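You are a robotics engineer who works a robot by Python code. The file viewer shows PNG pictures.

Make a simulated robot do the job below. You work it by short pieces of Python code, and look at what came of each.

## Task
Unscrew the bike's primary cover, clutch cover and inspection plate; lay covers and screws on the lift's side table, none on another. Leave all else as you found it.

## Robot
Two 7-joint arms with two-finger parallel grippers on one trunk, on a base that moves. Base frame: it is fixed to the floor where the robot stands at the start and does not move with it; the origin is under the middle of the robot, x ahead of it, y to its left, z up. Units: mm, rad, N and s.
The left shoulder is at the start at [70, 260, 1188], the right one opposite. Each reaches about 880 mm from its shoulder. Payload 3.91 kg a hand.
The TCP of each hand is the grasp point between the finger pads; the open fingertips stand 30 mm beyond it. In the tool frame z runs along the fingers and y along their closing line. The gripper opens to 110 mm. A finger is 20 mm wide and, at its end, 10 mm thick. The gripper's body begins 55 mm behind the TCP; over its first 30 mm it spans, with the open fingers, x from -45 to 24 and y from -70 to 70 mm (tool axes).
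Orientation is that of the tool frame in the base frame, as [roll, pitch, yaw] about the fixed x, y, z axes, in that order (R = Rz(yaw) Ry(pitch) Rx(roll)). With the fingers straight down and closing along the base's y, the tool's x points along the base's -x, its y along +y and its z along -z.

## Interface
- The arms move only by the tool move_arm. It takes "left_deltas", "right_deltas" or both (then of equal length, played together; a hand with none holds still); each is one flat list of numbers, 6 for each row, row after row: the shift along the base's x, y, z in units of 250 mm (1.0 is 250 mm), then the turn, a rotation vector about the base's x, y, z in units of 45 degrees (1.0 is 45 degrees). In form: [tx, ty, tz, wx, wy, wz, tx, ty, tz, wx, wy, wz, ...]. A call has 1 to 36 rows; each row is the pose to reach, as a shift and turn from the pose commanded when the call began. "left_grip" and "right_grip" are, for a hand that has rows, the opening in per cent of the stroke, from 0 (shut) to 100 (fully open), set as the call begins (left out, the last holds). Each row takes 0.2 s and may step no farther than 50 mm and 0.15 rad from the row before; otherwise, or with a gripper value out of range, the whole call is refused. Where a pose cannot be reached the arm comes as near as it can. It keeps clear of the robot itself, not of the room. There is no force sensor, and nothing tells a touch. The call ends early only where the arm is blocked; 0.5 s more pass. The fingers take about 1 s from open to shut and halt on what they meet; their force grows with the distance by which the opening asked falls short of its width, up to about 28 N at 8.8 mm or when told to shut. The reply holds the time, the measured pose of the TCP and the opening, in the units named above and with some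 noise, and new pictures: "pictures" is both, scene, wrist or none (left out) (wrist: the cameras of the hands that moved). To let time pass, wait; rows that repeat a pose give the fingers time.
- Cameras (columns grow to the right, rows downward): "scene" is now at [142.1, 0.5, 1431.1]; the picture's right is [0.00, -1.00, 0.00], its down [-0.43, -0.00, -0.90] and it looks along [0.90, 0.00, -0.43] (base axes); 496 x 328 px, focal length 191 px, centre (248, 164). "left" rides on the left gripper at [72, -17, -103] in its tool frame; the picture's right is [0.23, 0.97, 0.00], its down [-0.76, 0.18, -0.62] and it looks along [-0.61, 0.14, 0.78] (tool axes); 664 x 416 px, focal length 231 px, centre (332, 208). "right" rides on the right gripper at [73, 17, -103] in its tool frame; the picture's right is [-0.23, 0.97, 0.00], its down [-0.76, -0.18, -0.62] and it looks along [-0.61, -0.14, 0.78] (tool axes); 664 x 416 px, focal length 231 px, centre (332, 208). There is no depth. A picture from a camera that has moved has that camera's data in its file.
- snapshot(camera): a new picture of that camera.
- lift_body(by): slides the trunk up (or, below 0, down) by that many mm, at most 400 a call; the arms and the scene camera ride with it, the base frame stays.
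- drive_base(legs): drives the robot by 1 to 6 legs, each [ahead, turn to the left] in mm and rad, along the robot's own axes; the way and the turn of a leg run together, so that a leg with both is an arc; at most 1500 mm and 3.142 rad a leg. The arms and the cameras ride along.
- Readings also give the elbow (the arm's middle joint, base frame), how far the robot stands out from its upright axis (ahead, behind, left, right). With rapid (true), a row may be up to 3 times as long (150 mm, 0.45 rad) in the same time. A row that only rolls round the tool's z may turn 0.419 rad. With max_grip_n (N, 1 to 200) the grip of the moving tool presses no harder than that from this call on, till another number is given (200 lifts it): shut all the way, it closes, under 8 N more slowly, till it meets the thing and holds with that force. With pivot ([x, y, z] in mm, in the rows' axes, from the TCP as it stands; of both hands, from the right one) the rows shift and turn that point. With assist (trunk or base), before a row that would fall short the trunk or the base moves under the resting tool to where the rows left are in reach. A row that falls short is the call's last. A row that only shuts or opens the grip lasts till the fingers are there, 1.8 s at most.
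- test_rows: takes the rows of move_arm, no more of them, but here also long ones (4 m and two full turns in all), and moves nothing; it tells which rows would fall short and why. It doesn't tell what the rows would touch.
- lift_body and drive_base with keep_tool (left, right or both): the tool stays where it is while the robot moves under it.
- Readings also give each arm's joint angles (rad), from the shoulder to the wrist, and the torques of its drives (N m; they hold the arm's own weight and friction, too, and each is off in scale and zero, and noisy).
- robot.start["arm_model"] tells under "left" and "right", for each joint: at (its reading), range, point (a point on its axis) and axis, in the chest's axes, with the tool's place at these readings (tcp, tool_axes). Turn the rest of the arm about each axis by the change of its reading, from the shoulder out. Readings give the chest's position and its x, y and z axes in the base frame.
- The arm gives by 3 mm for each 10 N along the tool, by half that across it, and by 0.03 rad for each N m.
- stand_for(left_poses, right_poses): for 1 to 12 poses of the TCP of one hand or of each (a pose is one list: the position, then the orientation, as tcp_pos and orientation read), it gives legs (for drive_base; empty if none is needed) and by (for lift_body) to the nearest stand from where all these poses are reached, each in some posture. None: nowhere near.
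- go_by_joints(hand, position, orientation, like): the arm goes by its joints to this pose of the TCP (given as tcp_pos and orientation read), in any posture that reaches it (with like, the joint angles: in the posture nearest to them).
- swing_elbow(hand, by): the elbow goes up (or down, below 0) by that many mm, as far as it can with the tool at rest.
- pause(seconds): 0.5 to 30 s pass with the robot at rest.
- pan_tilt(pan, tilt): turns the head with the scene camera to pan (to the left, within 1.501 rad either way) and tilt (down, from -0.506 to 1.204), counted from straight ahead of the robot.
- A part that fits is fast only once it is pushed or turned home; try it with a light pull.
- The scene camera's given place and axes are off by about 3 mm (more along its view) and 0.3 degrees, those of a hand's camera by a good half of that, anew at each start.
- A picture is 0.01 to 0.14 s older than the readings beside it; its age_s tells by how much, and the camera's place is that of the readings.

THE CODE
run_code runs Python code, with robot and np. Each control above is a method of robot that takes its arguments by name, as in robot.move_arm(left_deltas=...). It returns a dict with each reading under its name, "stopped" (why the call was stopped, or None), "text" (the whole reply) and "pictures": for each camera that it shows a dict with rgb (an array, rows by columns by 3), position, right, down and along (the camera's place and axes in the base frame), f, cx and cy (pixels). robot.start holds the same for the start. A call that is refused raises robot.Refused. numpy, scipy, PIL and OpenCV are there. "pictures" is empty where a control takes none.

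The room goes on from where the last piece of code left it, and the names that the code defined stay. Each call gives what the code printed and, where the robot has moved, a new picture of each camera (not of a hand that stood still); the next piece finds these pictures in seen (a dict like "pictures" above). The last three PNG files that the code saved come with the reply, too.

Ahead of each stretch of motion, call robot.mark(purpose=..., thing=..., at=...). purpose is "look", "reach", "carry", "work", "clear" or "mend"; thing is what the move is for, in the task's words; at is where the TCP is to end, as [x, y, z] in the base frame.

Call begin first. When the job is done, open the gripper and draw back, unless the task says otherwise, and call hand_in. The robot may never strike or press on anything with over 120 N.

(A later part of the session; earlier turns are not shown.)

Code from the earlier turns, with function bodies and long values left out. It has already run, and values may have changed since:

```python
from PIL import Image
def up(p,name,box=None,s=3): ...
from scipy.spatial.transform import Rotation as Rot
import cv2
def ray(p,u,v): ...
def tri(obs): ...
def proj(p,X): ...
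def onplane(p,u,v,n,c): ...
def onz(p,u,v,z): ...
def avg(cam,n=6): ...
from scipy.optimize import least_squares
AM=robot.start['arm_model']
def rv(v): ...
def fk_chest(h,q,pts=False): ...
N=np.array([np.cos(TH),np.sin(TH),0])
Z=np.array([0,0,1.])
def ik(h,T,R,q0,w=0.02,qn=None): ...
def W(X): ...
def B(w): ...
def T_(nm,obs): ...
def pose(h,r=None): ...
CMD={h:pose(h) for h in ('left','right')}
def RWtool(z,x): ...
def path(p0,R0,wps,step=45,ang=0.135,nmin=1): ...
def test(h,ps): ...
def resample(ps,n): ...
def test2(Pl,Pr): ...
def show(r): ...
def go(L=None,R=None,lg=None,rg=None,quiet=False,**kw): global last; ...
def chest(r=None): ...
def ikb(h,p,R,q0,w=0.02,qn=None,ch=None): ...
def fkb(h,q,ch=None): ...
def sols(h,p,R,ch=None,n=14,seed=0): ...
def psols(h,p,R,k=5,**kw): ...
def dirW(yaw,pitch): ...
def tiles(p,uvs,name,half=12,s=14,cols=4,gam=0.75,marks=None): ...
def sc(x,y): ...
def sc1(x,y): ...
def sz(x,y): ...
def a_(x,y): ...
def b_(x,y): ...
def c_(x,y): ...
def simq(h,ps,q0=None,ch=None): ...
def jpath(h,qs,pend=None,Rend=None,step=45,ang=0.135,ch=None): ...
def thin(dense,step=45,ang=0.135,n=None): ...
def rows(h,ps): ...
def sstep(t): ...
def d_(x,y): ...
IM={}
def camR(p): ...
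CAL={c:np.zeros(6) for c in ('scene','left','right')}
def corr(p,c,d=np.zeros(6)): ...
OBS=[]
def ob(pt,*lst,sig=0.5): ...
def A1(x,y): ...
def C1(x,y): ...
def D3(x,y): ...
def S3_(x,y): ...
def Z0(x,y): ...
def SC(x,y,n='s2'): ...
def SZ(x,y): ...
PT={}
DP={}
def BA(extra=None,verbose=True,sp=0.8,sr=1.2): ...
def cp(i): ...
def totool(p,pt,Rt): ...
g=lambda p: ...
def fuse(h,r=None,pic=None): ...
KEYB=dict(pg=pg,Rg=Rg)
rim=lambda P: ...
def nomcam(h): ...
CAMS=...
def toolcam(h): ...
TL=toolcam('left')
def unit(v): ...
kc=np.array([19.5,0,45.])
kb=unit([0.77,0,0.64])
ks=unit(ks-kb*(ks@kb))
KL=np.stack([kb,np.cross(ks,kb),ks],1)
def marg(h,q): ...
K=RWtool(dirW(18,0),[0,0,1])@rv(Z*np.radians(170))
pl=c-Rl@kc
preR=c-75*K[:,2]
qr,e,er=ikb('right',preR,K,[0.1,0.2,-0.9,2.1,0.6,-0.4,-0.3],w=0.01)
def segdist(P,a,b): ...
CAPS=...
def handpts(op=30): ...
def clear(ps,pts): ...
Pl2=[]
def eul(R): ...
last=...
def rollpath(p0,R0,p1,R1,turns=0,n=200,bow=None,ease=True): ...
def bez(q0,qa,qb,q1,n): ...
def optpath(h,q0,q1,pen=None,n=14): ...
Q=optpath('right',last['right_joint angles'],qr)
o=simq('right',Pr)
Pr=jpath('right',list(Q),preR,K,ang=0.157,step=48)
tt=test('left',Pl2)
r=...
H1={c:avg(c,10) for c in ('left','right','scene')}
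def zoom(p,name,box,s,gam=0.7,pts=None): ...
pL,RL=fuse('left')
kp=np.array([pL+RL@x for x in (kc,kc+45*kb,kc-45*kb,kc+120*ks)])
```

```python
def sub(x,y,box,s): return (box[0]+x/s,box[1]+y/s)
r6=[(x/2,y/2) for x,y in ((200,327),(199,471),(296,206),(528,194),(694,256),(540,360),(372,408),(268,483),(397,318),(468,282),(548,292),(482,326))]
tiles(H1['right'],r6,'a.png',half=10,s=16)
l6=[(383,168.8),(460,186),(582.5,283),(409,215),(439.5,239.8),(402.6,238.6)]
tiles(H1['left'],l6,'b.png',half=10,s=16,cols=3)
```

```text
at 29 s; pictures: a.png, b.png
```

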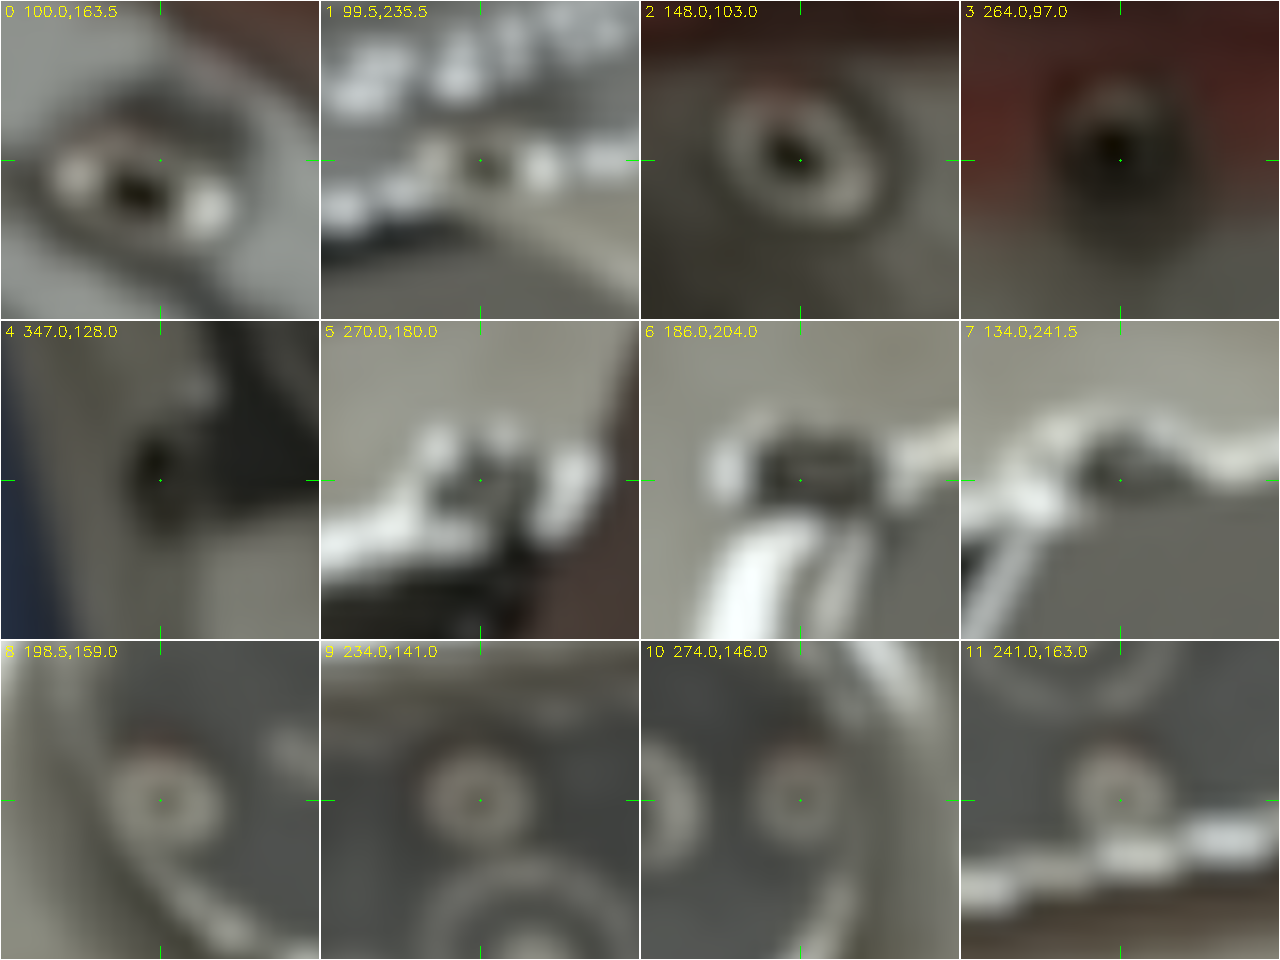

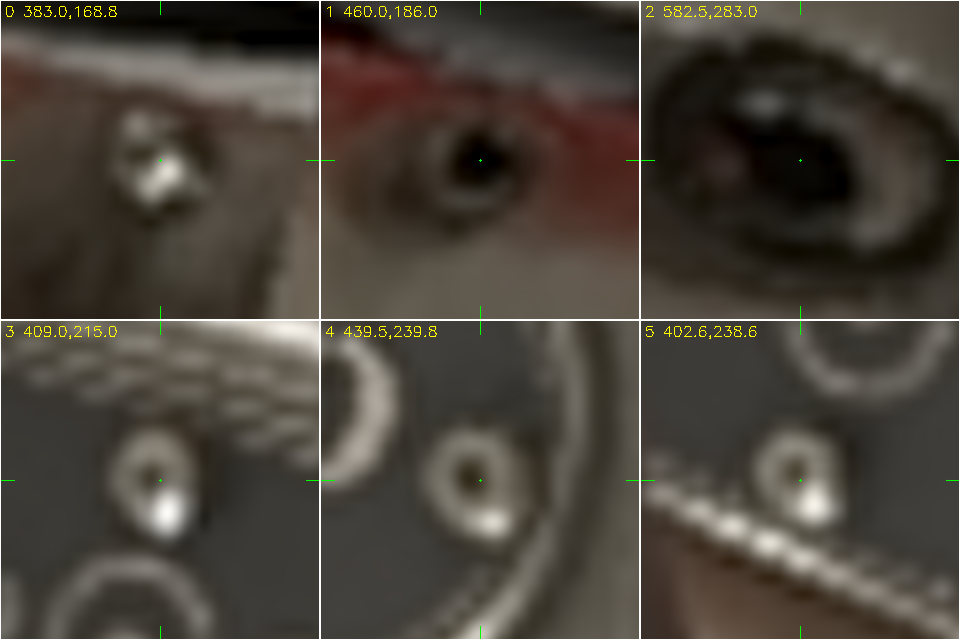

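```python
ob('C1',('r6',98.8,165.5),sig=0.4);ob('C3',('r6',99.9,235.9),('l2',137.5,177.8),('s6',220+1032/8,140+405/8),sig=0.6)
ob('P1',('r6',147.5,102.7),('l2',261.8,83.3),('l6',382.2,168.2),sig=0.4);ob('P1',('s6',220+668/8,140+586/8),sig=0.8)
ob('P2',('r6',263.6,96.2),('l2',374.2,110.6),('l6',459.9,186.0),sig=0.4)
ob('P3',('r6',346.6,126.9),('l2',474.2,190.3),('l6',582.6,283.5),sig=0.5)
ob('P4',('r6',270.0,180.6),('l2',332.7,217.5),('s6',220+426/8,140+328/8),sig=0.7)
ob('P5',('r6',187.3,204.6),('l2',236.5,199.5),('s6',220+753/8,140+303/8),sig=0.8)
ob('P6',('r6',134.5,242),('s6',220+1023/8,140+208/8),SZ(1047,200),sig=1)
ob('I1',('r6',198.6,159.2),('l2',271,153.6),sig=0.3);ob('I1',('s6',220+627/8,140+444/8),sig=0.7)
OBS[:]=[o for o in OBS if not (o[0] in('I2','I3','I4') and o[1]=='l2')]
ob('I2',('r6',233.8,140.9),('l6',408.5,214.9),('l2',315.5,148),sig=0.3)
ob('I3',('r6',273.9,145.8),('l6',438.9,239.5),('l2',357.4,172.8),sig=0.3)
ob('I4',('r6',240.9,162.6),('l6',402.3,238.1),('l2',310,177.6),sig=0.3)
ob('cc',('r6',126/2,397/2),sig=0.6)
ob('kbtip',('l6',300+1245/7,55+865/7),('s6',220+225/8,140+733/8),sig=0.6)
ob('kbfar',('l6',300+352/7,55+105/7),('r6',280+265/7,70+112/7),('s6',220+322/8,140+1043/8),sig=0.8)
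ob('blacktip',('l6',300+697/7,55+335/7),('s6',220+738/8,140+712/8),('r1',60+1017/4,100+510/4),sig=0.8)
BA(rim)
```

```text
scene [ 0.03 -1.55 -1.99  4.47 -0.45  2.5 ] +- [2.2 2.4 2.5 3.  2.6 2.4]
left [-0.95  0.61  0.51  1.78 -1.94  1.81] +- [0.8 0.9 1.2 1.9 1.8 1.7]
right [-0.88 -0.04  1.62 -2.39 -2.97  3.05] +- [1.2 1.1 1.6 2.1 2.  1.9]
C1 [ 920.2 -291.6  977.3] +- [1.7 1.7 0.9] res [0.7 0.8 1.  0. ]
C2 [ 920.  -407.4  976.8] +- [2.1 3.1 1.4] res [0.1 0.6 0.1]
C3 [ 918.9 -348.5 1076.7] +- [1.8 2.3 1.2] res [0.  0.1 0.3]
FL [968.8 218.7 747.3] +- [1.2 0.7 1.6] res [0.2 0.5 0.4 0.2 0.2 0. ]
FR [957.8   2.9 747.2] +- [1.2 1.  1.5] res [0.4 0.4 0.2 0.9 0.2 0.5 0.3]
I1 [ 975.1 -199.5 1013.5] +- [2.  1.3 0.9] res [0.1 0.1 1. ]
I2 [ 975.8 -140.6  994.7] +- [1.8 1.  0.8] res [0.1 0.4 0.2 0.1 0.1]
I3 [ 975.4  -81.9 1013.6] +- [1.8 0.9 0.8] res [0.3 0.7 0.2 0.1 0.1]
I4 [ 976.1 -140.8 1032.6] +- [1.8 1.1 0.9] res [0.3 0.2 0.2 0.  0.1]
NL [832.1 225.3 747.3] +- [0.9 0.8 1.5] res [0.1 0.9 0.3 0.3 0.6 0.5 0.2]
NR [821.5   9.1 747.3] +- [0.9 1.  1.5] res [1.5 0.2 0.7 0.5 0.2 1.2 0.1 0.1 0.1]
P1 [ 983.2 -231.2  928.1] +- [1.9 1.5 0.9] res [0.1 0.1 0.3 0.2]
P2 [984.  -80.1 938.5] +- [1.9 0.9 0.8] res [0.1 0.3 0.3]
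P3 [ 984.9   51.9 1005.5] +- [2.  1.1 0.9] res [0.3 0.2 0.1]
P4 [ 978.7 -101.5 1077.7] +- [3.1 1.2 1.4] res [0.5 0.4 0.1]
P5 [ 980.7 -247.9 1090.1] +- [3.3 2.1 1.7] res [1.8 1.2 0.2]
P6 [ 973.7 -355.2 1141.9] +- [3.5 2.8 2.3] res [0.1 0.2 0.1]
blacktip [1059.4 -310.   773.5] +- [4.  3.5 3. ] res [0.4 0.4 0.6]
cc [ 918.9 -348.6 1009.9] +- [1.4 1.9 0.9] res [0.1 0.4 0.2 0.4]
foot [817.4 108.2 781.9] +- [1.1 1.6 2.2] res [0.8 0.6 1.  0.9]
kbfar [764.4 -49.6 891. ] +- [1.1 1.  1. ] res [0.4 0.5 0.4]
kbtip [876.7  -7.1 937.8] +- [4.  2.1 1.1] res [0.2 1.5]
klabel [897.1 169.  744.5] +- [1.8 0.8 3.8] res [0.2 0.1 0.2]
ktip [891.7  50.  729.8] +- [1.2 1.7 2.3] res [0.5 0.4 0.3 0.1]
lab1 [762.6 143.1 705.3] +- [1.9 1.2 3.5] res [0.2 0.5 0.4 0.4 0.3 0.1]
lab2 [761.1 -16.9 708.8] +- [2.  1.1 3.9] res [0.3 0.1 0.  0.6 0.5]
tablec [ 751.5 -378.3  729. ] +- [2.6 3.2 4.7] res [0.3 0.2 1.  1.2 0.5]
trayfloor [987.6 217.  700. ] +- [23.2  2.8 30. ] res [0.3 0.4]
at 29 s; pictures: none, as the robot has not moved
```

```python
def linedist(p,A,Bp,uv):
    a,b=proj(p,A),proj(p,Bp);d=unit(b-a);return d[0]*(uv[1]-a[1])-d[1]*(uv[0]-a[0])
ql_,qr_,qs_=cp('l6'),cp('r6'),cp('s6')
c0=pL+RL@kc;K0=RL@KL
def f(x):
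    c=c0+x[:3];Kk=K0@rv(x[3:6]);h,L=x[6:8];b,s_=Kk[:,0],Kk[:,2]
    o=[]
    o+=list((proj(ql_,c+h*b)-(300+352/7,55+105/7))/1)
    o+=list((proj(ql_,c-h*b)-(300+220/7,55+1012/7))/1)
    o+=list((proj(ql_,c+L*s_)-(300+1245/7,55+865/7))/0.5)
    o+=list((proj(ql_,c+7.5*s_)-(300+372/7,55+592/7))/1)
    o+=list((proj(qr_,c+h*b)-(280+265/7,70+112/7))/1)
    o+=[linedist(qr_,c,c+b,(280+412/7,70+640/7))/0.5,linedist(qr_,c,c+b,(280+283/7,70+200/7))/0.5]
    o+=list((proj(qs_,c+L*s_)-(220+225/8,140+733/8))/0.8)
    o+=list((proj(qs_,c+h*b)-(220+322/8,140+1043/8))/0.8)+list((proj(qs_,c-h*b)-(220+285/8,140+897/8))/0.8)
    o+=[(RL.T@(c-35*b-pL))[1]/1.5,(L-120)/3]
    return o
S_=least_squares(f,[0,0,0,0,0,0,45,120]);print(S_.x.round(3),np.round(S_.fun,1),np.sqrt(np.diag(np.linalg.inv(S_.jac.T@S_.jac))).round(3))
cK=c0+S_.x[:3];KK=K0@rv(S_.x[3:6])
print(W(cK),W(KK.T).round(3))
KEYB['kc']=RL.T@(cK-pL);KEYB['KL']=RL.T@KK;print(KEYB['kc'],KEYB['KL'].round(3))
KEYB['hand_left']=CMD['left']
# right grasp: key leans 2.5 deg toward tool +y so that the own camera sees the tip
Rr=KK@rv(np.array([1,0,0.])*np.radians(2.5));print((Rr.T@KK[:,2]).round(3))
pr=cK-10*Rr[:,2]
offR=fuse('right')[0]-CMD['right'][0];print('off',W(offR))
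print('left fingertip corners in right frame',[(Rr.T@(pL+RL@[x,y,30]-pr)).round() for x in (-10,10) for y in (-18,18)])
```

```text
[ 3.83100e+00 -1.67000e+00  3.07900e+00  5.70000e-02 -1.10000e-02
 -4.10000e-02  4.36350e+01  1.22581e+02] [ 1.9  2.2 -1.9  0.7 -0.1 -1.1 -1.7 -1.5 -0.8 -0.5 -0.4 -0.7 -0.6 -2.1
  0.1 -1.4 -1.  -0.8  1.3  0.9] [0.413 0.279 0.329 0.013 0.006 0.009 0.392 1.831]
[762.97407943 -40.88999242 933.84606045] [[ 0.08  -0.205 -0.975]
 [-0.245  0.944 -0.219]
 [ 0.966  0.257  0.026]]
[15.0173247   2.07482514 46.59544137] [[ 0.742  0.659 -0.128]
 [ 0.005  0.185  0.983]
 [ 0.671 -0.729  0.134]]
[0.    0.044 0.999]
off [1.94312497 0.51418148 0.44277376]
left fingertip corners in right frame [array([-30.,  -9.,  -8.]), array([-30.,  -1.,  27.]), array([-15.,   4., -12.]), array([-15.,  12.,  24.])]
at 29 s; pictures: none, as the robot has not moved
```

```python
pr=cK-10*Rr[:,2]+1.0*Rr[:,0]-offR
robot.mark(purpose='reach',thing='bar of the blue T-key (handover)',at=pr.tolist())
Pr=path(*CMD['right'],[(pr-38*Rr[:,2],Rr)],step=25)+path(pr-38*Rr[:,2],Rr,[(pr,Rr)],step=14)
r=go(R=Pr,rg=28)
H2={c:avg(c,8) for c in ('left','right')}
zoom(H2['left'],'a.png',(230,40,500,240),5)
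zoom(H2['right'],'b.png',(200,0,460,260),4)
```

```text
TEXT: ["right joints allow a turn about the tool's z of: [3.491, -2.618]"]
t=30.6 stopped=None
 left W=[748.1 -12.1 969.6] err=[-0.2  0.9  0.3] rot=[-0.002 -0.002  0.001] grip=15.5 q=[ 1.23  0.6  -1.41  2.06 -0.56 -0.38  1.5 ]
 right W=[752.2 -42.5 932.5] err=[0.8 1.3 0.4] rot=[ 0.    -0.002 -0.001] grip=31.0 q=[ 0.36  0.18 -1.28  1.99  1.16 -0.48 -0.37]
at 31 s; pictures: scene, right, a.png, b.png
```

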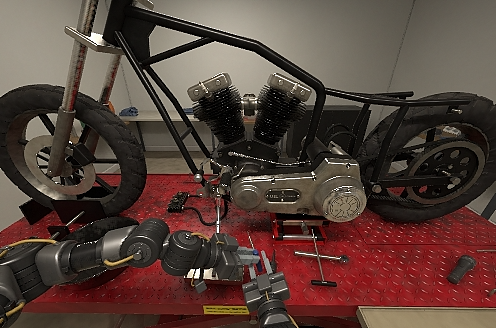

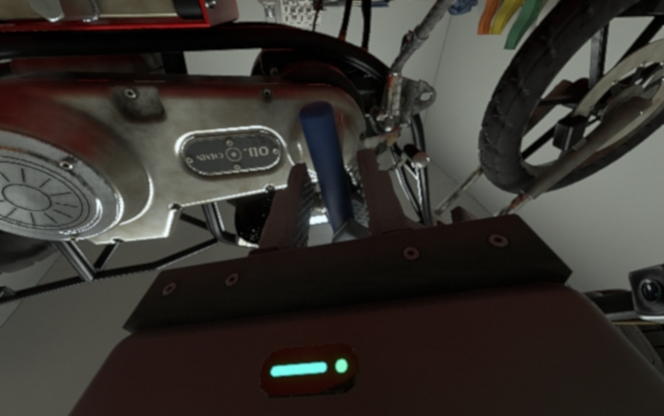

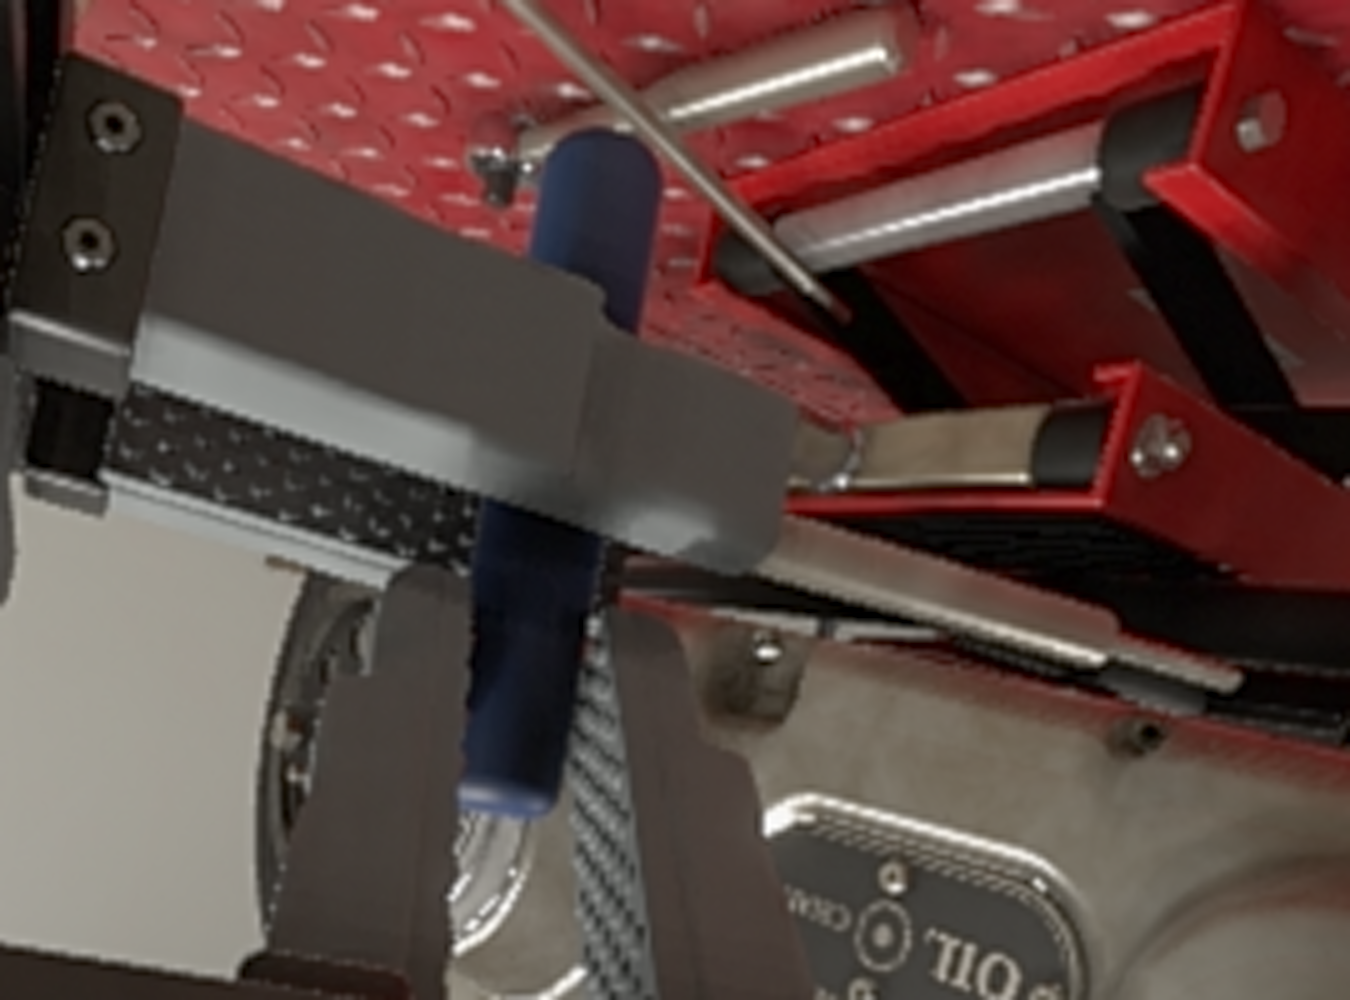

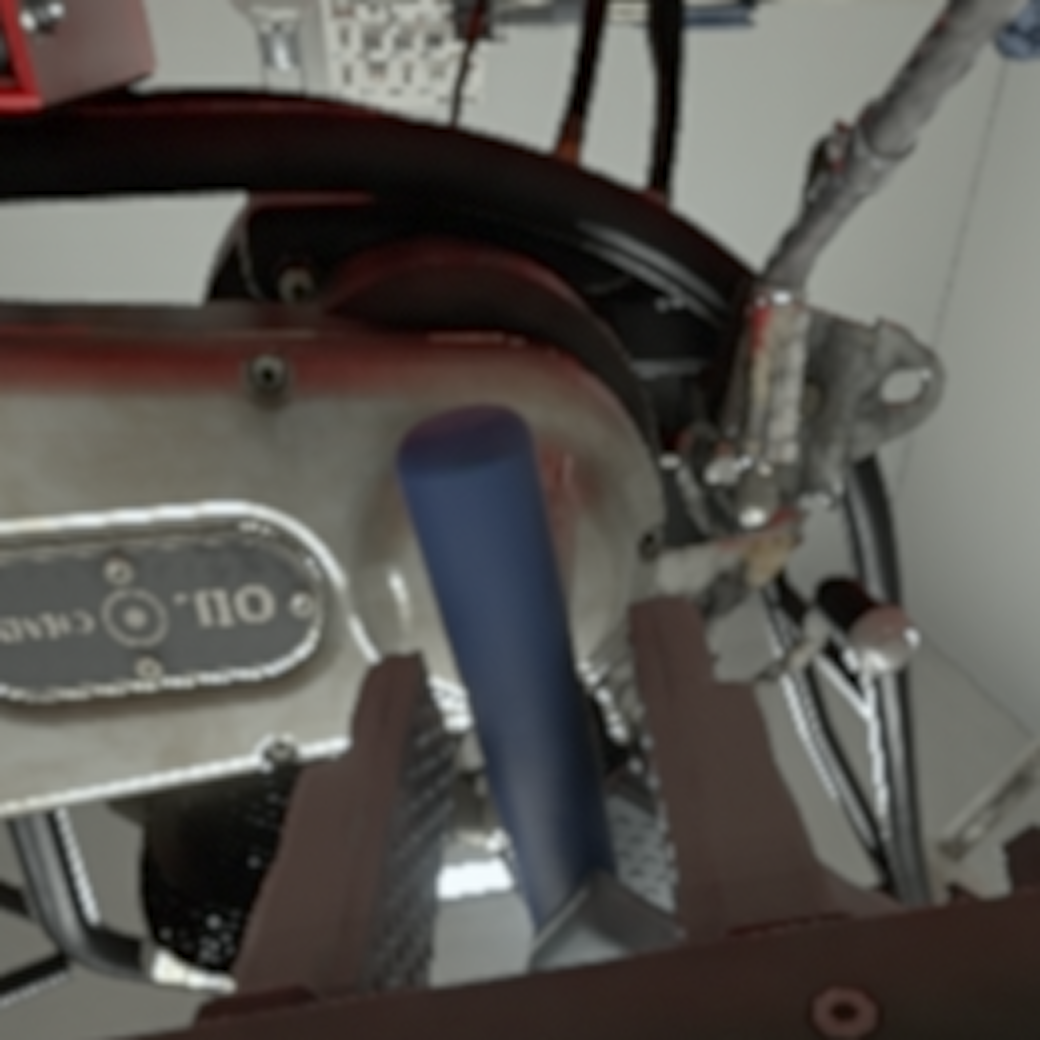

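```python
CAMS['right'].append((H2['right'],last))
TR=toolcam('right')
pR,RR=fuse('right')
tp=[RR.T@(cK+KK[:,2]*t-pR) for t in (122,104,70)];print(tp,proj(TR,np.array(tp)))
zoom(H2['right'],'a.png',(295,85,375,165),12,gam=0.8,pts=proj(TR,np.array(tp)))
```

```text
[array([ -0.40778229,   4.18480232, 133.14047104]), array([ -0.44403481,   3.371725  , 115.1588807 ]), array([-0.51251181,  1.8359123 , 81.19365451])] [[338.36348847 116.40596127]
 [337.92319414 122.76389084]
 [336.91445446 137.33027377]]
at 31 s; pictures: a.png
```

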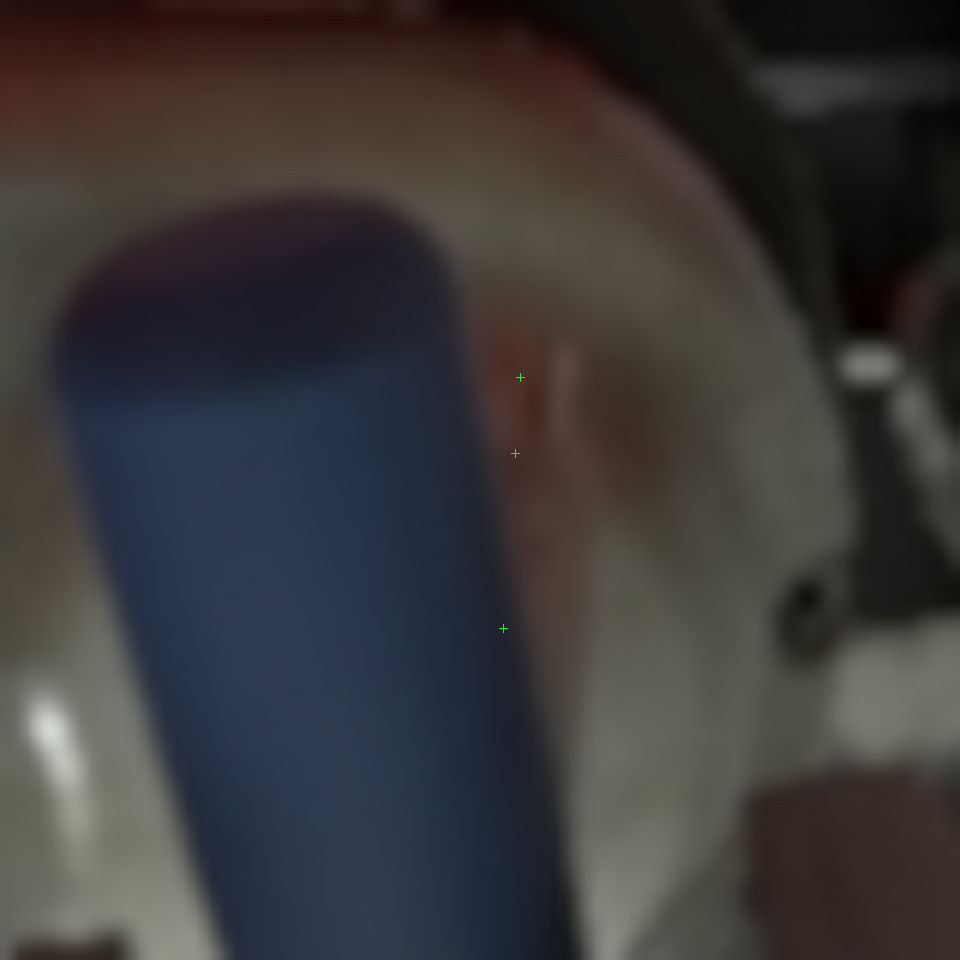

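```python
IM['r7']=('right',H2['right'])
T_('footpeg end',[(cp('r7'),200+745/4,640/4),(cp('s1'),175+385/8,150+315/8),(cp('s0'),180+148/10,120+418/10)])
T_('shifter end',[(cp('r7'),200+885/4,640/4),(cp('s1'),175+183/8,150+222/8),(cp('l2'),440+515/4,1100/4)])
T_('dome',[(cp('l2'),100+1310/4,20+660/4),(cp('s6'),220+222/8,140+468/8)])
robot.mark(purpose='reach',thing='blue T-key: right hand takes it over',at=pr.tolist())
r=go(R=[CMD['right']],rg=0)
KEYB['hand_right']=CMD['right']
if 10<r['right_gripper_width']<18:
    r=go(L=[CMD['left']],lg=45)
H3={c:avg(c,12) for c in ('left','right')}
zoom(H3['left'],'a.png',(230,40,500,240),5)
zoom(H3['right'],'b.png',(295,85,375,165),12,gam=0.8)
```

```text
footpeg end [ 972.3   83.4 1051.8] [(-7.0, 2.5), (-0.7, -1.4), (-1.6, 2.4)]
shifter end [1001.6  180.7 1076.8] [(-0.8, 0.6), (-0.6, 0.2), (-1.2, -1.0)]
dome [ 963.3   -5.4 1010.5] [(-3.6, -0.2), (-1.0, 0.2)]
TEXT: ["right joints allow a turn about the tool's z of: [3.491, -2.618]"]
t=31.4 stopped=None
 left W=[748.1 -11.9 969.6] err=[-0.2  1.2  0.3] rot=[-0.004 -0.001 -0.   ] grip=15.5 q=[ 1.23  0.61 -1.41  2.06 -0.56 -0.38  1.5 ]
 right W=[752.6 -42.5 932.2] err=[1.2 1.3 0.1] rot=[ 0.    -0.002 -0.002] grip=15.6 q=[ 0.36  0.18 -1.28  1.99  1.16 -0.48 -0.36]
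TEXT: ["left joints allow a turn about the tool's z of: [4.538, -1.571]"]
t=32.2 stopped=None
 left W=[747.2 -12.  969.4] err=[-1.   1.1  0.1] rot=[-0.004 -0.001 -0.   ] grip=49.4 q=[ 1.23  0.61 -1.41  2.06 -0.56 -0.38  1.5 ]
 right W=[752.6 -42.9 932. ] err=[ 1.2  0.9 -0.1] rot=[-0.005 -0.003 -0.   ] grip=15.6 q=[ 0.36  0.18 -1.28  1.99  1.16 -0.48 -0.37]
at 32 s; pictures: scene, right, left, a.png, b.png
```

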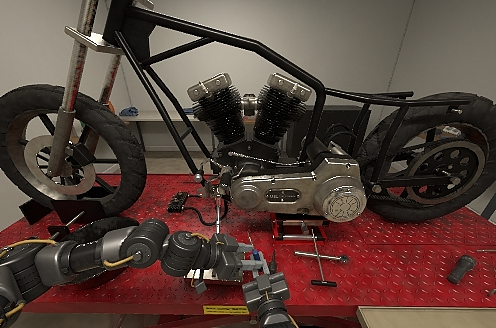

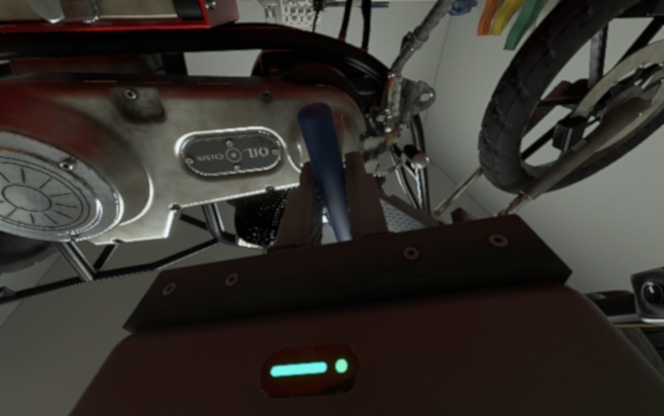

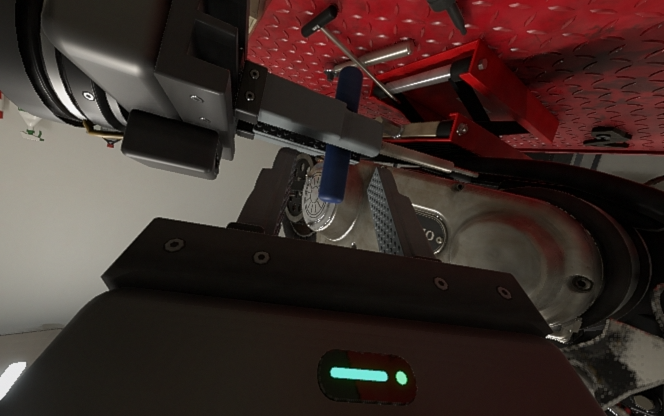

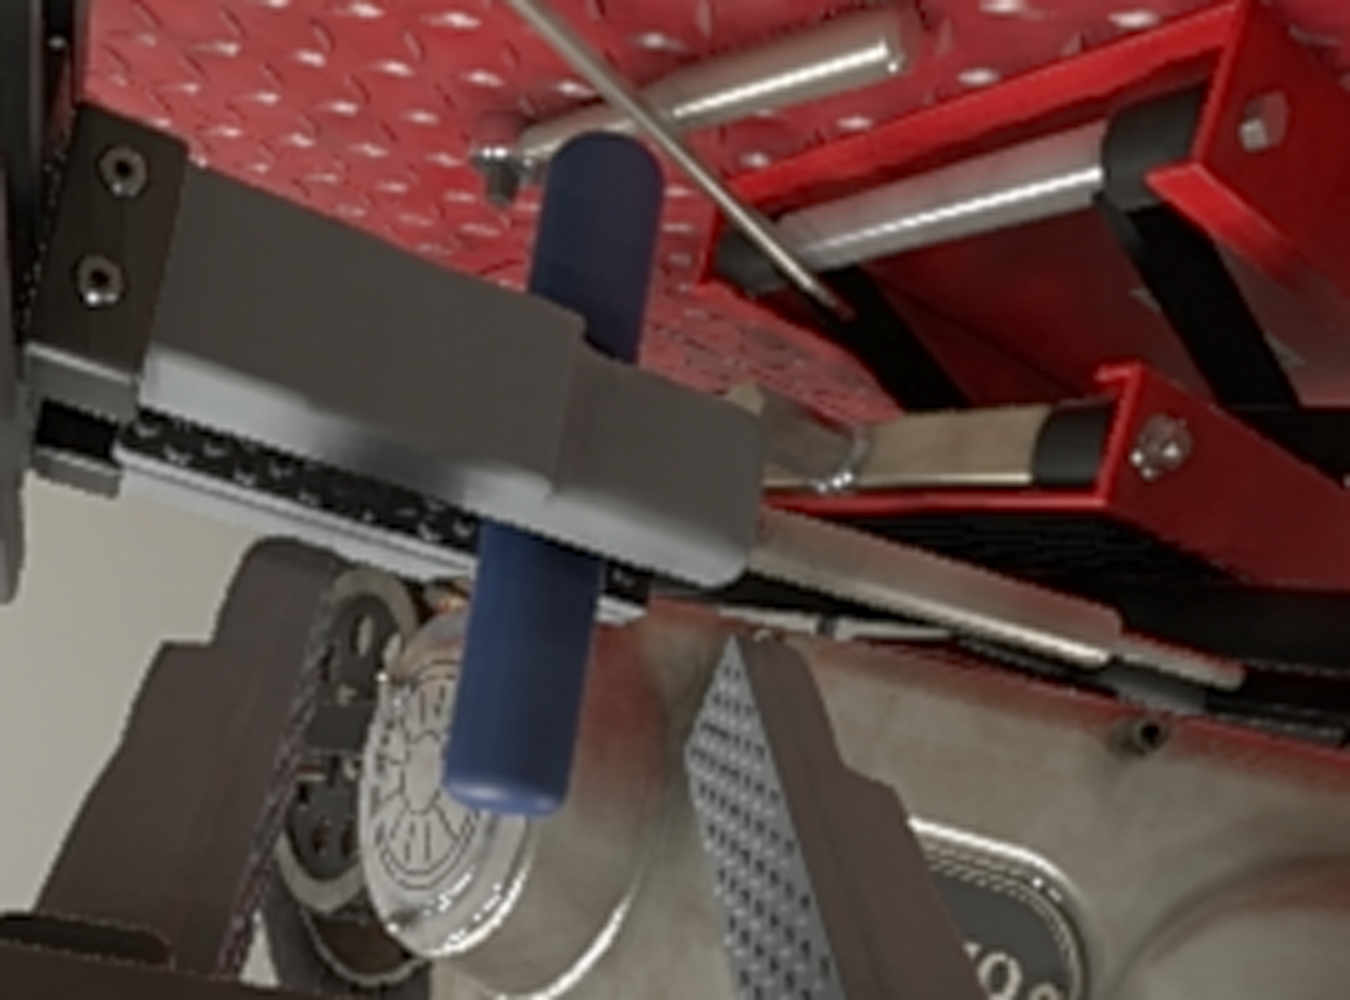

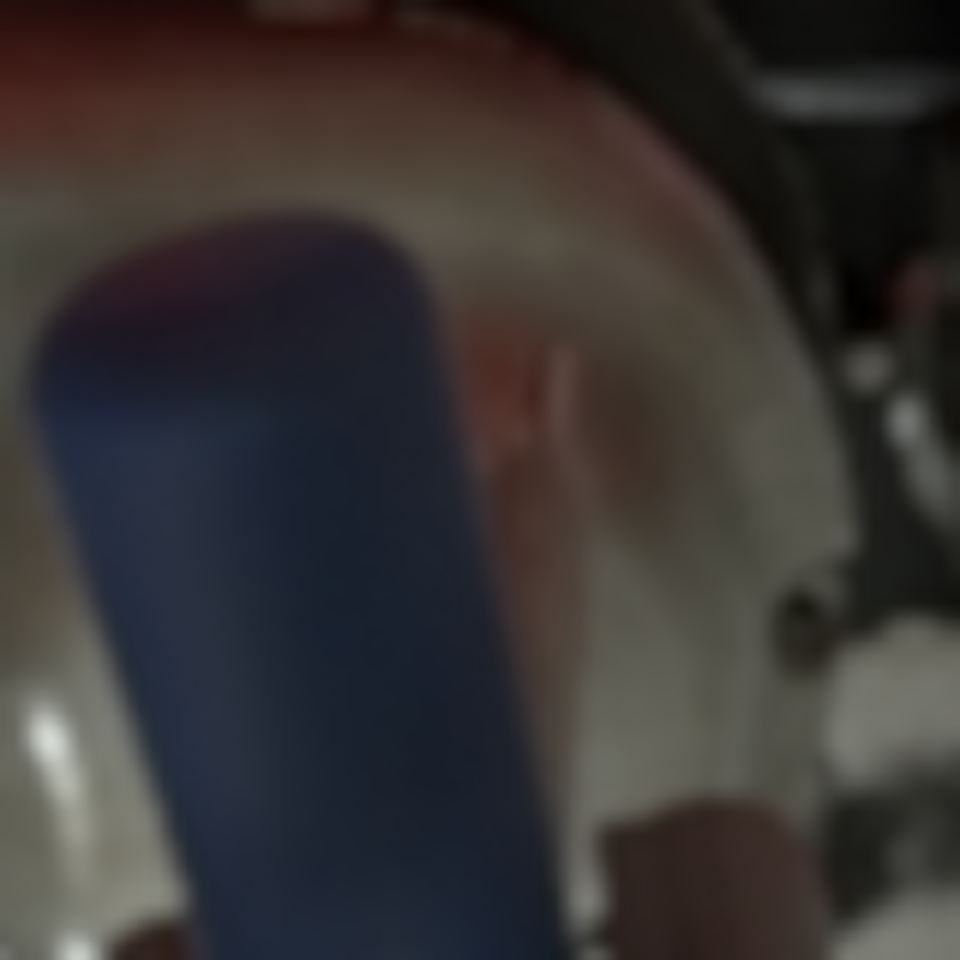

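```python
IM['l8']=('left',H3['left']);IM['r8']=('right',H3['right'])
for h in ('left','right'): CAMS[h].append((H3[h],last))
tiles(H3['right'],[tuple(proj(cp('r8'),PT[k])) for k in ('I1','I2','I3','I4','P1','P2','P3','C1')],'a.png',half=10,s=16)
CAPS[4]=((945,80,1052),(1040,80,1052),22)
X=T_('tip',[(cp('l8'),477.6,178.4),(cp('r8'),341.2,113.8)]);X2=T_('shoulder',[(cp('l8'),452.4,170),(cp('r8'),340,122)])
pR,RR=fuse('right');print(RR.T@(X-pR),RR.T@(X2-pR),RR.T@(cK-pR))
from matplotlib.path import Path as MP
bodyL=MP([(0,416),(0,380),(102,277),(157,217),(511,273),(551,333),(600,416)])
f1=MP([(85,265),(120,205),(150,208),(197,155),(235,135),(247,140),(247,175),(205,232)]);f2=MP([(407,200),(420,174),(433,177),(460,208),(500,272),(430,265)])
TL=toolcam('left');HP=handpts(110);HP=np.vstack([HP,[[55*np.cos(a),55*np.sin(a),z] for a in np.linspace(0,6.28,8) for z in (-140,-190,-240)]])
SI=np.array([PT[k] for k in ('I1','I2','I3','I4')]);SW=W(SI)
def sweepclear(Pw,S,ntcp):
    out=1e9
    for s_ in S:
        rad=np.hypot(Pw[:,1]-s_[1],Pw[:,2]-s_[2])
        for n0,n1,rr in ((ntcp+20,s_[0],8),(ntcp-75,ntcp+32,50),(ntcp-160,ntcp-50,85),(ntcp-160,ntcp-70,108),(ntcp-400,ntcp-120,75)):
            dn=np.maximum(0,np.maximum(n0-Pw[:,0],Pw[:,0]-n1));out=min(out,np.min(np.hypot(dn,np.maximum(0,rad-rr))))
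    return out
rng=np.random.default_rng(1);best=[]
Rl0=CMD['left'][1]
for i in range(30000):
    R=rv(rng.normal(0,0.35,3))@Rl0;cam=B([rng.uniform(740,900),rng.uniform(0,160),rng.uniform(880,1130)])
    p=cam-R@TL['position'];uv=proj(TL,(SI-p)@R)
    if not((uv>[30,25]).all() and (uv[:,0]<634).all()): continue
    if any(m.contains_points(uv,radius=s_*24).any() for m in (bodyL,f1,f2) for s_ in (1,-1)): continue
    Pw=W(p+HP@R.T)
    if Pw[:,0].max()>935 or min(np.min(segdist(Pw,a,b))-rr for a,b,rr in CAPS)<25: continue
    if sweepclear(Pw,SW,843)<22: continue
    d=(SI-cam)@(R@TL['along']);best.append((d.mean()+0.3*np.linalg.norm(SI-cam,axis=1).mean(),p,R,cam,uv))
best.sort(key=lambda t:t[0])
for t in best[:8]:
    q,e,er=ikb('left',t[1],t[2],last['left_joint angles'],w=0.01)
    print(round(t[0]),W(t[1]).round(),'cam',W(t[3]).round(),W(t[2][:,2]).round(2),W(t[2][:,0]).round(2),t[4].mean(0).round(),q.round(2),round(e))
```

```text
tip [881.4  -7.4 934.7] [(1.9, -1.6), (-0.9, 1.8)]
shoulder [856.  -15.  933.3] [(2.2, -2.0), (-1.1, 2.3)]
[  0.62593551   6.75889242 133.71082575] [  1.51369776   4.90112738 107.29416356] [-1.31360853 -1.21671629 10.92096424]
Traceback (most recent call last):
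  File "code44", line 8, in <module>
    from matplotlib.path import Path as MP
ModuleNotFoundError: No module named 'matplotlib'
at 32 s; pictures: a.png
```

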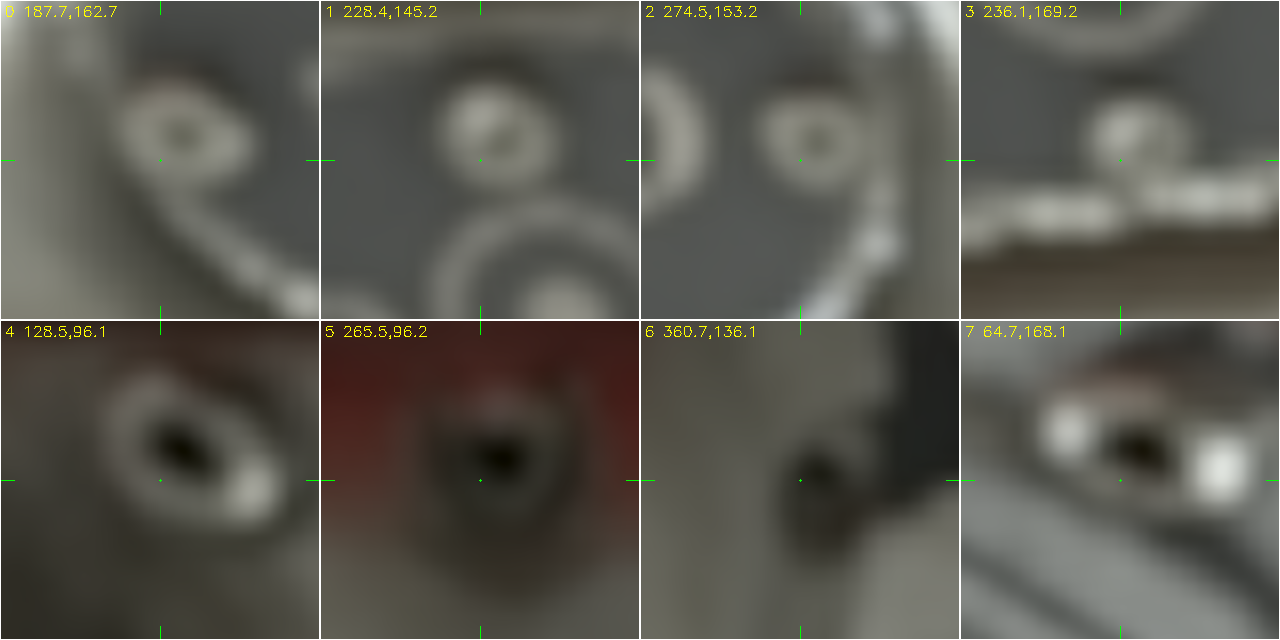

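```python
for k,(u,v) in dict(I1=(189.1,161.2),I2=(229.6,143.9),I3=(275.6,152.0),I4=(237.3,167.9),P1=(130.1,94.3),P2=(266.9,94.8),P3=(361.9,135.6),C1=(66.1,166.2)).items(): ob(k,('r8',u,v),sig=0.35)
ob('P2',('l8',230+1150/5,40+733/5),sig=0.4);ob('P3',('l8',582.6,283.5),sig=0.7);ob('blacktip',('l8',230+848/5,40+315/5),sig=0.8)
ob('kb8tip',('l8',477.6,178.4),('r8',341.2,113.8),sig=0.6)
BA(rim,verbose=False);print(DP['r8'].round(2),DP['l8'].round(2),W(PT['kb8tip']))
def incam(q,X): return camR(q).T@(X-q['position'])
TR=toolcam('right')
tipR=TR['position']+camR(TR)@incam(cp('r8'),PT['kb8tip']);print('tip in tool',tipR, proj(TR,tipR))
def mkmask(polys,d=12):
    m=np.zeros((416,664),np.uint8)
    for P in polys: cv2.fillPoly(m,[np.array(P,np.int32)],1)
    return cv2.dilate(m,np.ones((2*d+1,2*d+1),np.uint8))
ML=mkmask([[(0,416),(0,380),(102,277),(157,217),(511,273),(551,333),(600,416)],[(85,265),(120,205),(150,208),(197,155),(235,135),(247,140),(247,175),(205,232)],[(407,200),(420,174),(433,177),(460,208),(500,272),(430,265)]])
TL=toolcam('left');HP=handpts(110);HP=np.vstack([HP,[[55*np.cos(a),55*np.sin(a),z] for a in np.linspace(0,6.28,8) for z in (-140,-190,-240)]])
SI=np.array([PT[k] for k in ('I1','I2','I3','I4')]);SW=W(SI);print(SW.round(1))
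def sweepclear(Pw,S,ntcp):
    out=1e9
    for s_ in S:
        rad=np.hypot(Pw[:,1]-s_[1],Pw[:,2]-s_[2])
        for n0,n1,rr in ((ntcp+20,s_[0],8),(ntcp-75,ntcp+32,50),(ntcp-160,ntcp-50,85),(ntcp-160,ntcp-70,108),(ntcp-400,ntcp-120,75)):
            dn=np.maximum(0,np.maximum(n0-Pw[:,0],Pw[:,0]-n1));out=min(out,np.min(np.hypot(dn,np.maximum(0,rad-rr))))
    return out
rng=np.random.default_rng(1);best=[]
Rl0=CMD['left'][1]
for i in range(60000):
    R=rv(rng.normal(0,0.35,3))@Rl0;cam=B([rng.uniform(740,900),rng.uniform(0,160),rng.uniform(880,1130)])
    p=cam-R@TL['position'];uv=proj(TL,(SI-p)@R)
    if not((uv>[30,25]).all() and (uv<[634,400]).all()): continue
    if ML[uv[:,1].astype(int),uv[:,0].astype(int)].any(): continue
    Pw=W(p+HP@R.T)
    if Pw[:,0].max()>935 or min(np.min(segdist(Pw,a,b))-rr for a,b,rr in CAPS)<25: continue
    if sweepclear(Pw,SW,843)<22: continue
    d=(SI-cam)@(R@TL['along']);best.append((d.mean()*0.5+np.linalg.norm(SI-cam,axis=1).mean(),p,R,cam,uv))
best.sort(key=lambda t:t[0])
for t in best[:8]:
    q,e,er=ikb('left',t[1],t[2],last['left_joint angles'],w=0.01)
    print(round(t[0]),W(t[1]).round(),'cam',W(t[3]).round(),W(t[2][:,2]).round(2),W(t[2][:,0]).round(2),t[4].mean(0).round(),q.round(2),round(e))
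```

```text
[-0.84  0.75  0.14  0.01 -0.33 -0.52] [-0.17 -0.09  0.43 -0.13 -0.61  0.33] [881.69814813  -8.70330282 935.56105105]
tip in tool [5.54799649e-02 5.93856754e+00 1.33363296e+02] [340.6203612  115.21663053]
[[ 976.2 -199.8 1013.4]
 [ 976.9 -140.8  994.6]
 [ 976.5  -81.8 1013.5]
 [ 977.2 -140.9 1032.6]]
388 [ 848.  -67. 1152.] cam [ 800.   47. 1127.] [ 0.08 -0.94 -0.32] [-0.35  0.28 -0.9 ] [516.  92.] [ 1.51  0.37 -1.23  1.46 -0.69  0.35  1.67] 0
390 [ 836.  -46. 1140.] cam [ 796.   65. 1095.] [-0.02 -0.99 -0.12] [-0.38  0.12 -0.91] [547. 117.] [ 1.37  0.43 -1.18  1.47 -0.56  0.52  1.64] 0
394 [ 861.  -44. 1165.] cam [ 811.   66. 1128.] [-0.01 -0.99 -0.14] [-0.52  0.12 -0.84] [541. 106.] [ 1.42  0.39 -1.15  1.35 -0.63  0.57  1.78] 0
396 [ 836.   15. 1123.] cam [ 824.  115. 1047.] [-0.15 -0.99  0.08] [-0.15 -0.06 -0.99] [577.  53.] [ 1.27  0.51 -1.21  1.38 -0.38  0.86  1.35] 0
400 [ 854.  -49. 1154.] cam [ 782.   48. 1116.] [ 0.33 -0.92 -0.23] [-0.32  0.12 -0.94] [472.  50.] [ 1.42  0.46 -1.19  1.68 -0.56  0.    1.73] 0
401 [ 832.  -40. 1147.] cam [ 776.   60. 1094.] [ 0.12 -0.99 -0.05] [-0.39  0.   -0.92] [542.  91.] [ 1.29  0.49 -1.13  1.63 -0.45  0.31  1.71] 0
406 [ 845.  -32. 1144.] cam [ 790.   72. 1097.] [ 0.05 -1.   -0.06] [-0.49  0.03 -0.87] [525. 115.] [ 1.3   0.46 -1.12  1.51 -0.52  0.46  1.77] 0
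409 [ 852.  -17. 1161.] cam [ 828.  100. 1121.] [-0.04 -0.97 -0.24] [-0.17  0.24 -0.96] [521.  49.] [ 1.52  0.46 -1.28  1.38 -0.63  0.64  1.45] 0
at 32 s; pictures: none, as the robot has not moved
```

```python
def keyframe(tip,ctr):
    a=unit(tip-ctr);x=unit(np.array([1,0,0.])-a*a[0]);return np.stack([x,np.cross(a,x),a],1)
KEY=dict(h='right',tip=tipR.copy(),K=keyframe(tipR,np.array([-0.5,0,11.])))
AX=N.copy()
def kpose(T,phi):
    """tool pose with key tip at T (base), key along AX, phi=0: tool x down, +phi clockwise seen from the robot"""
    x=unit(-Z+AX*(AX@Z));Kw=np.stack([x,np.cross(AX,x),AX],1)@rv(Z*phi);R=Kw@KEY['K'].T
    return T-R@KEY['tip'],R
pO,RO=best[1][1],best[1][2]
p0,R0=CMD['left']
p1=p0-R0[:,2]*45+Z*10
Pl=thin([CMD['left'],(p1,R0),(p1+B([10,15,70]),rv(Rot.from_matrix(RO@R0.T).as_rotvec()*0.45)@R0),(pO,RO)],step=35)
for phi in (2.9,3.0,3.1):
    print(phi,ikb('right',*kpose(PT['I3']-12*N,phi),[0.5,0.1,-1.1,1.7,1.0,-0.5,2.7],w=0.01)[0].round(2))
PHI0=3.0
D,roll=rollpath(*CMD['right'],*kpose(PT['I3']-12*N,PHI0),turns=0);print(roll)
if roll<0: D,roll=rollpath(*CMD['right'],*kpose(PT['I3']-12*N,PHI0),turns=1)
Pr=[CMD['right']]*5+thin(D,step=30,ang=0.28)
print(roll,len(Pl),len(Pr),test2(Pl,Pr))
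o=simq('right',Pr);print(o[-1][0].round(2))
print([W(p+R@KEY['tip']).round().tolist() for p,R in Pr[5::2]])
```

```text
2.9 [ 0.49  0.03 -0.98  1.98  1.17 -0.71  2.52]
3.0 [ 0.48  0.03 -0.97  1.98  1.16 -0.7   2.63]
3.1 [ 0.47  0.03 -0.97  1.98  1.14 -0.69  2.73]
-3.0653671774414026
3.2178181297381836 8 17 every row is in reach
[ 0.34 -0.09 -0.76  2.    0.93 -0.65  2.55]
[[882.0, -12.0, 938.0], [894.0, -22.0, 951.0], [913.0, -36.0, 970.0], [933.0, -53.0, 990.0], [952.0, -68.0, 1006.0], [963.0, -79.0, 1014.0]]
at 32 s; pictures: scene
```

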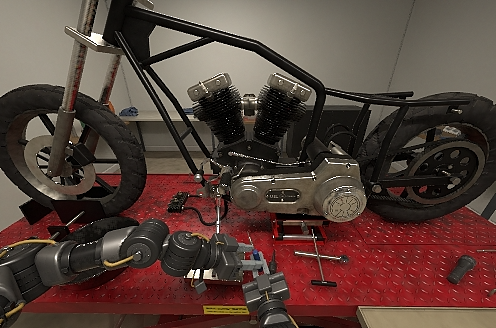

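```python
PHI0=3.14
D,roll=rollpath(*CMD['right'],*kpose(PT['I3']-12*N,PHI0),turns=0)
if roll<0: D,roll=rollpath(*CMD['right'],*kpose(PT['I3']-12*N,PHI0),turns=1)
Pr=[CMD['right']]*5+thin(D,step=30,ang=0.28)
robot.mark(purpose='reach',thing='front screw of the inspection plate, with the 3 mm key',at=Pr[-1][0].tolist())
r=go(L=Pl,R=Pr,lg=100,rapid=True)
V={c:avg(c,12) for c in ('left','right')}
up(V['left'],'a.png',None,2)
uv=proj(corr(V['left'],CAL['left']),PT['I3']);print(uv)
zoom(V['right'],'b.png',(290,65,410,165),10,gam=0.8,pts=np.vstack([proj(corr(V['right'],CAL['right']),SI),proj(TR,KEY['tip'])]))
zoom(V['left'],'c.png',(int(uv[0])-90,int(uv[1])-50,int(uv[0])+40,int(uv[1])+60),9,gam=0.8,pts=proj(corr(V['left'],CAL['left']),SI))
```

```text
TEXT: ["left joints allow a turn about the tool's z of: [5.411, -1.745]", "right joints allow a turn about the tool's z of: [0.175, -5.76]"]
t=36.3 stopped=None
 left W=[ 838.2  -45.2 1141.1] err=[1.8 0.6 1. ] rot=[-0.    -0.001 -0.001] grip=109.8 q=[ 1.39  0.45 -1.23  1.48 -0.51  0.53  1.67]
 right W=[ 832.2  -82.  1013.2] err=[ 1.2  0.3 -0.9] rot=[-0.001 -0.    -0.004] grip=15.5 q=[ 0.34 -0.1  -0.75  2.    0.91 -0.63  2.69]
[609.74828279 128.87522756]
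at 36 s; pictures: scene, right, left, a.png, b.png, c.png
```

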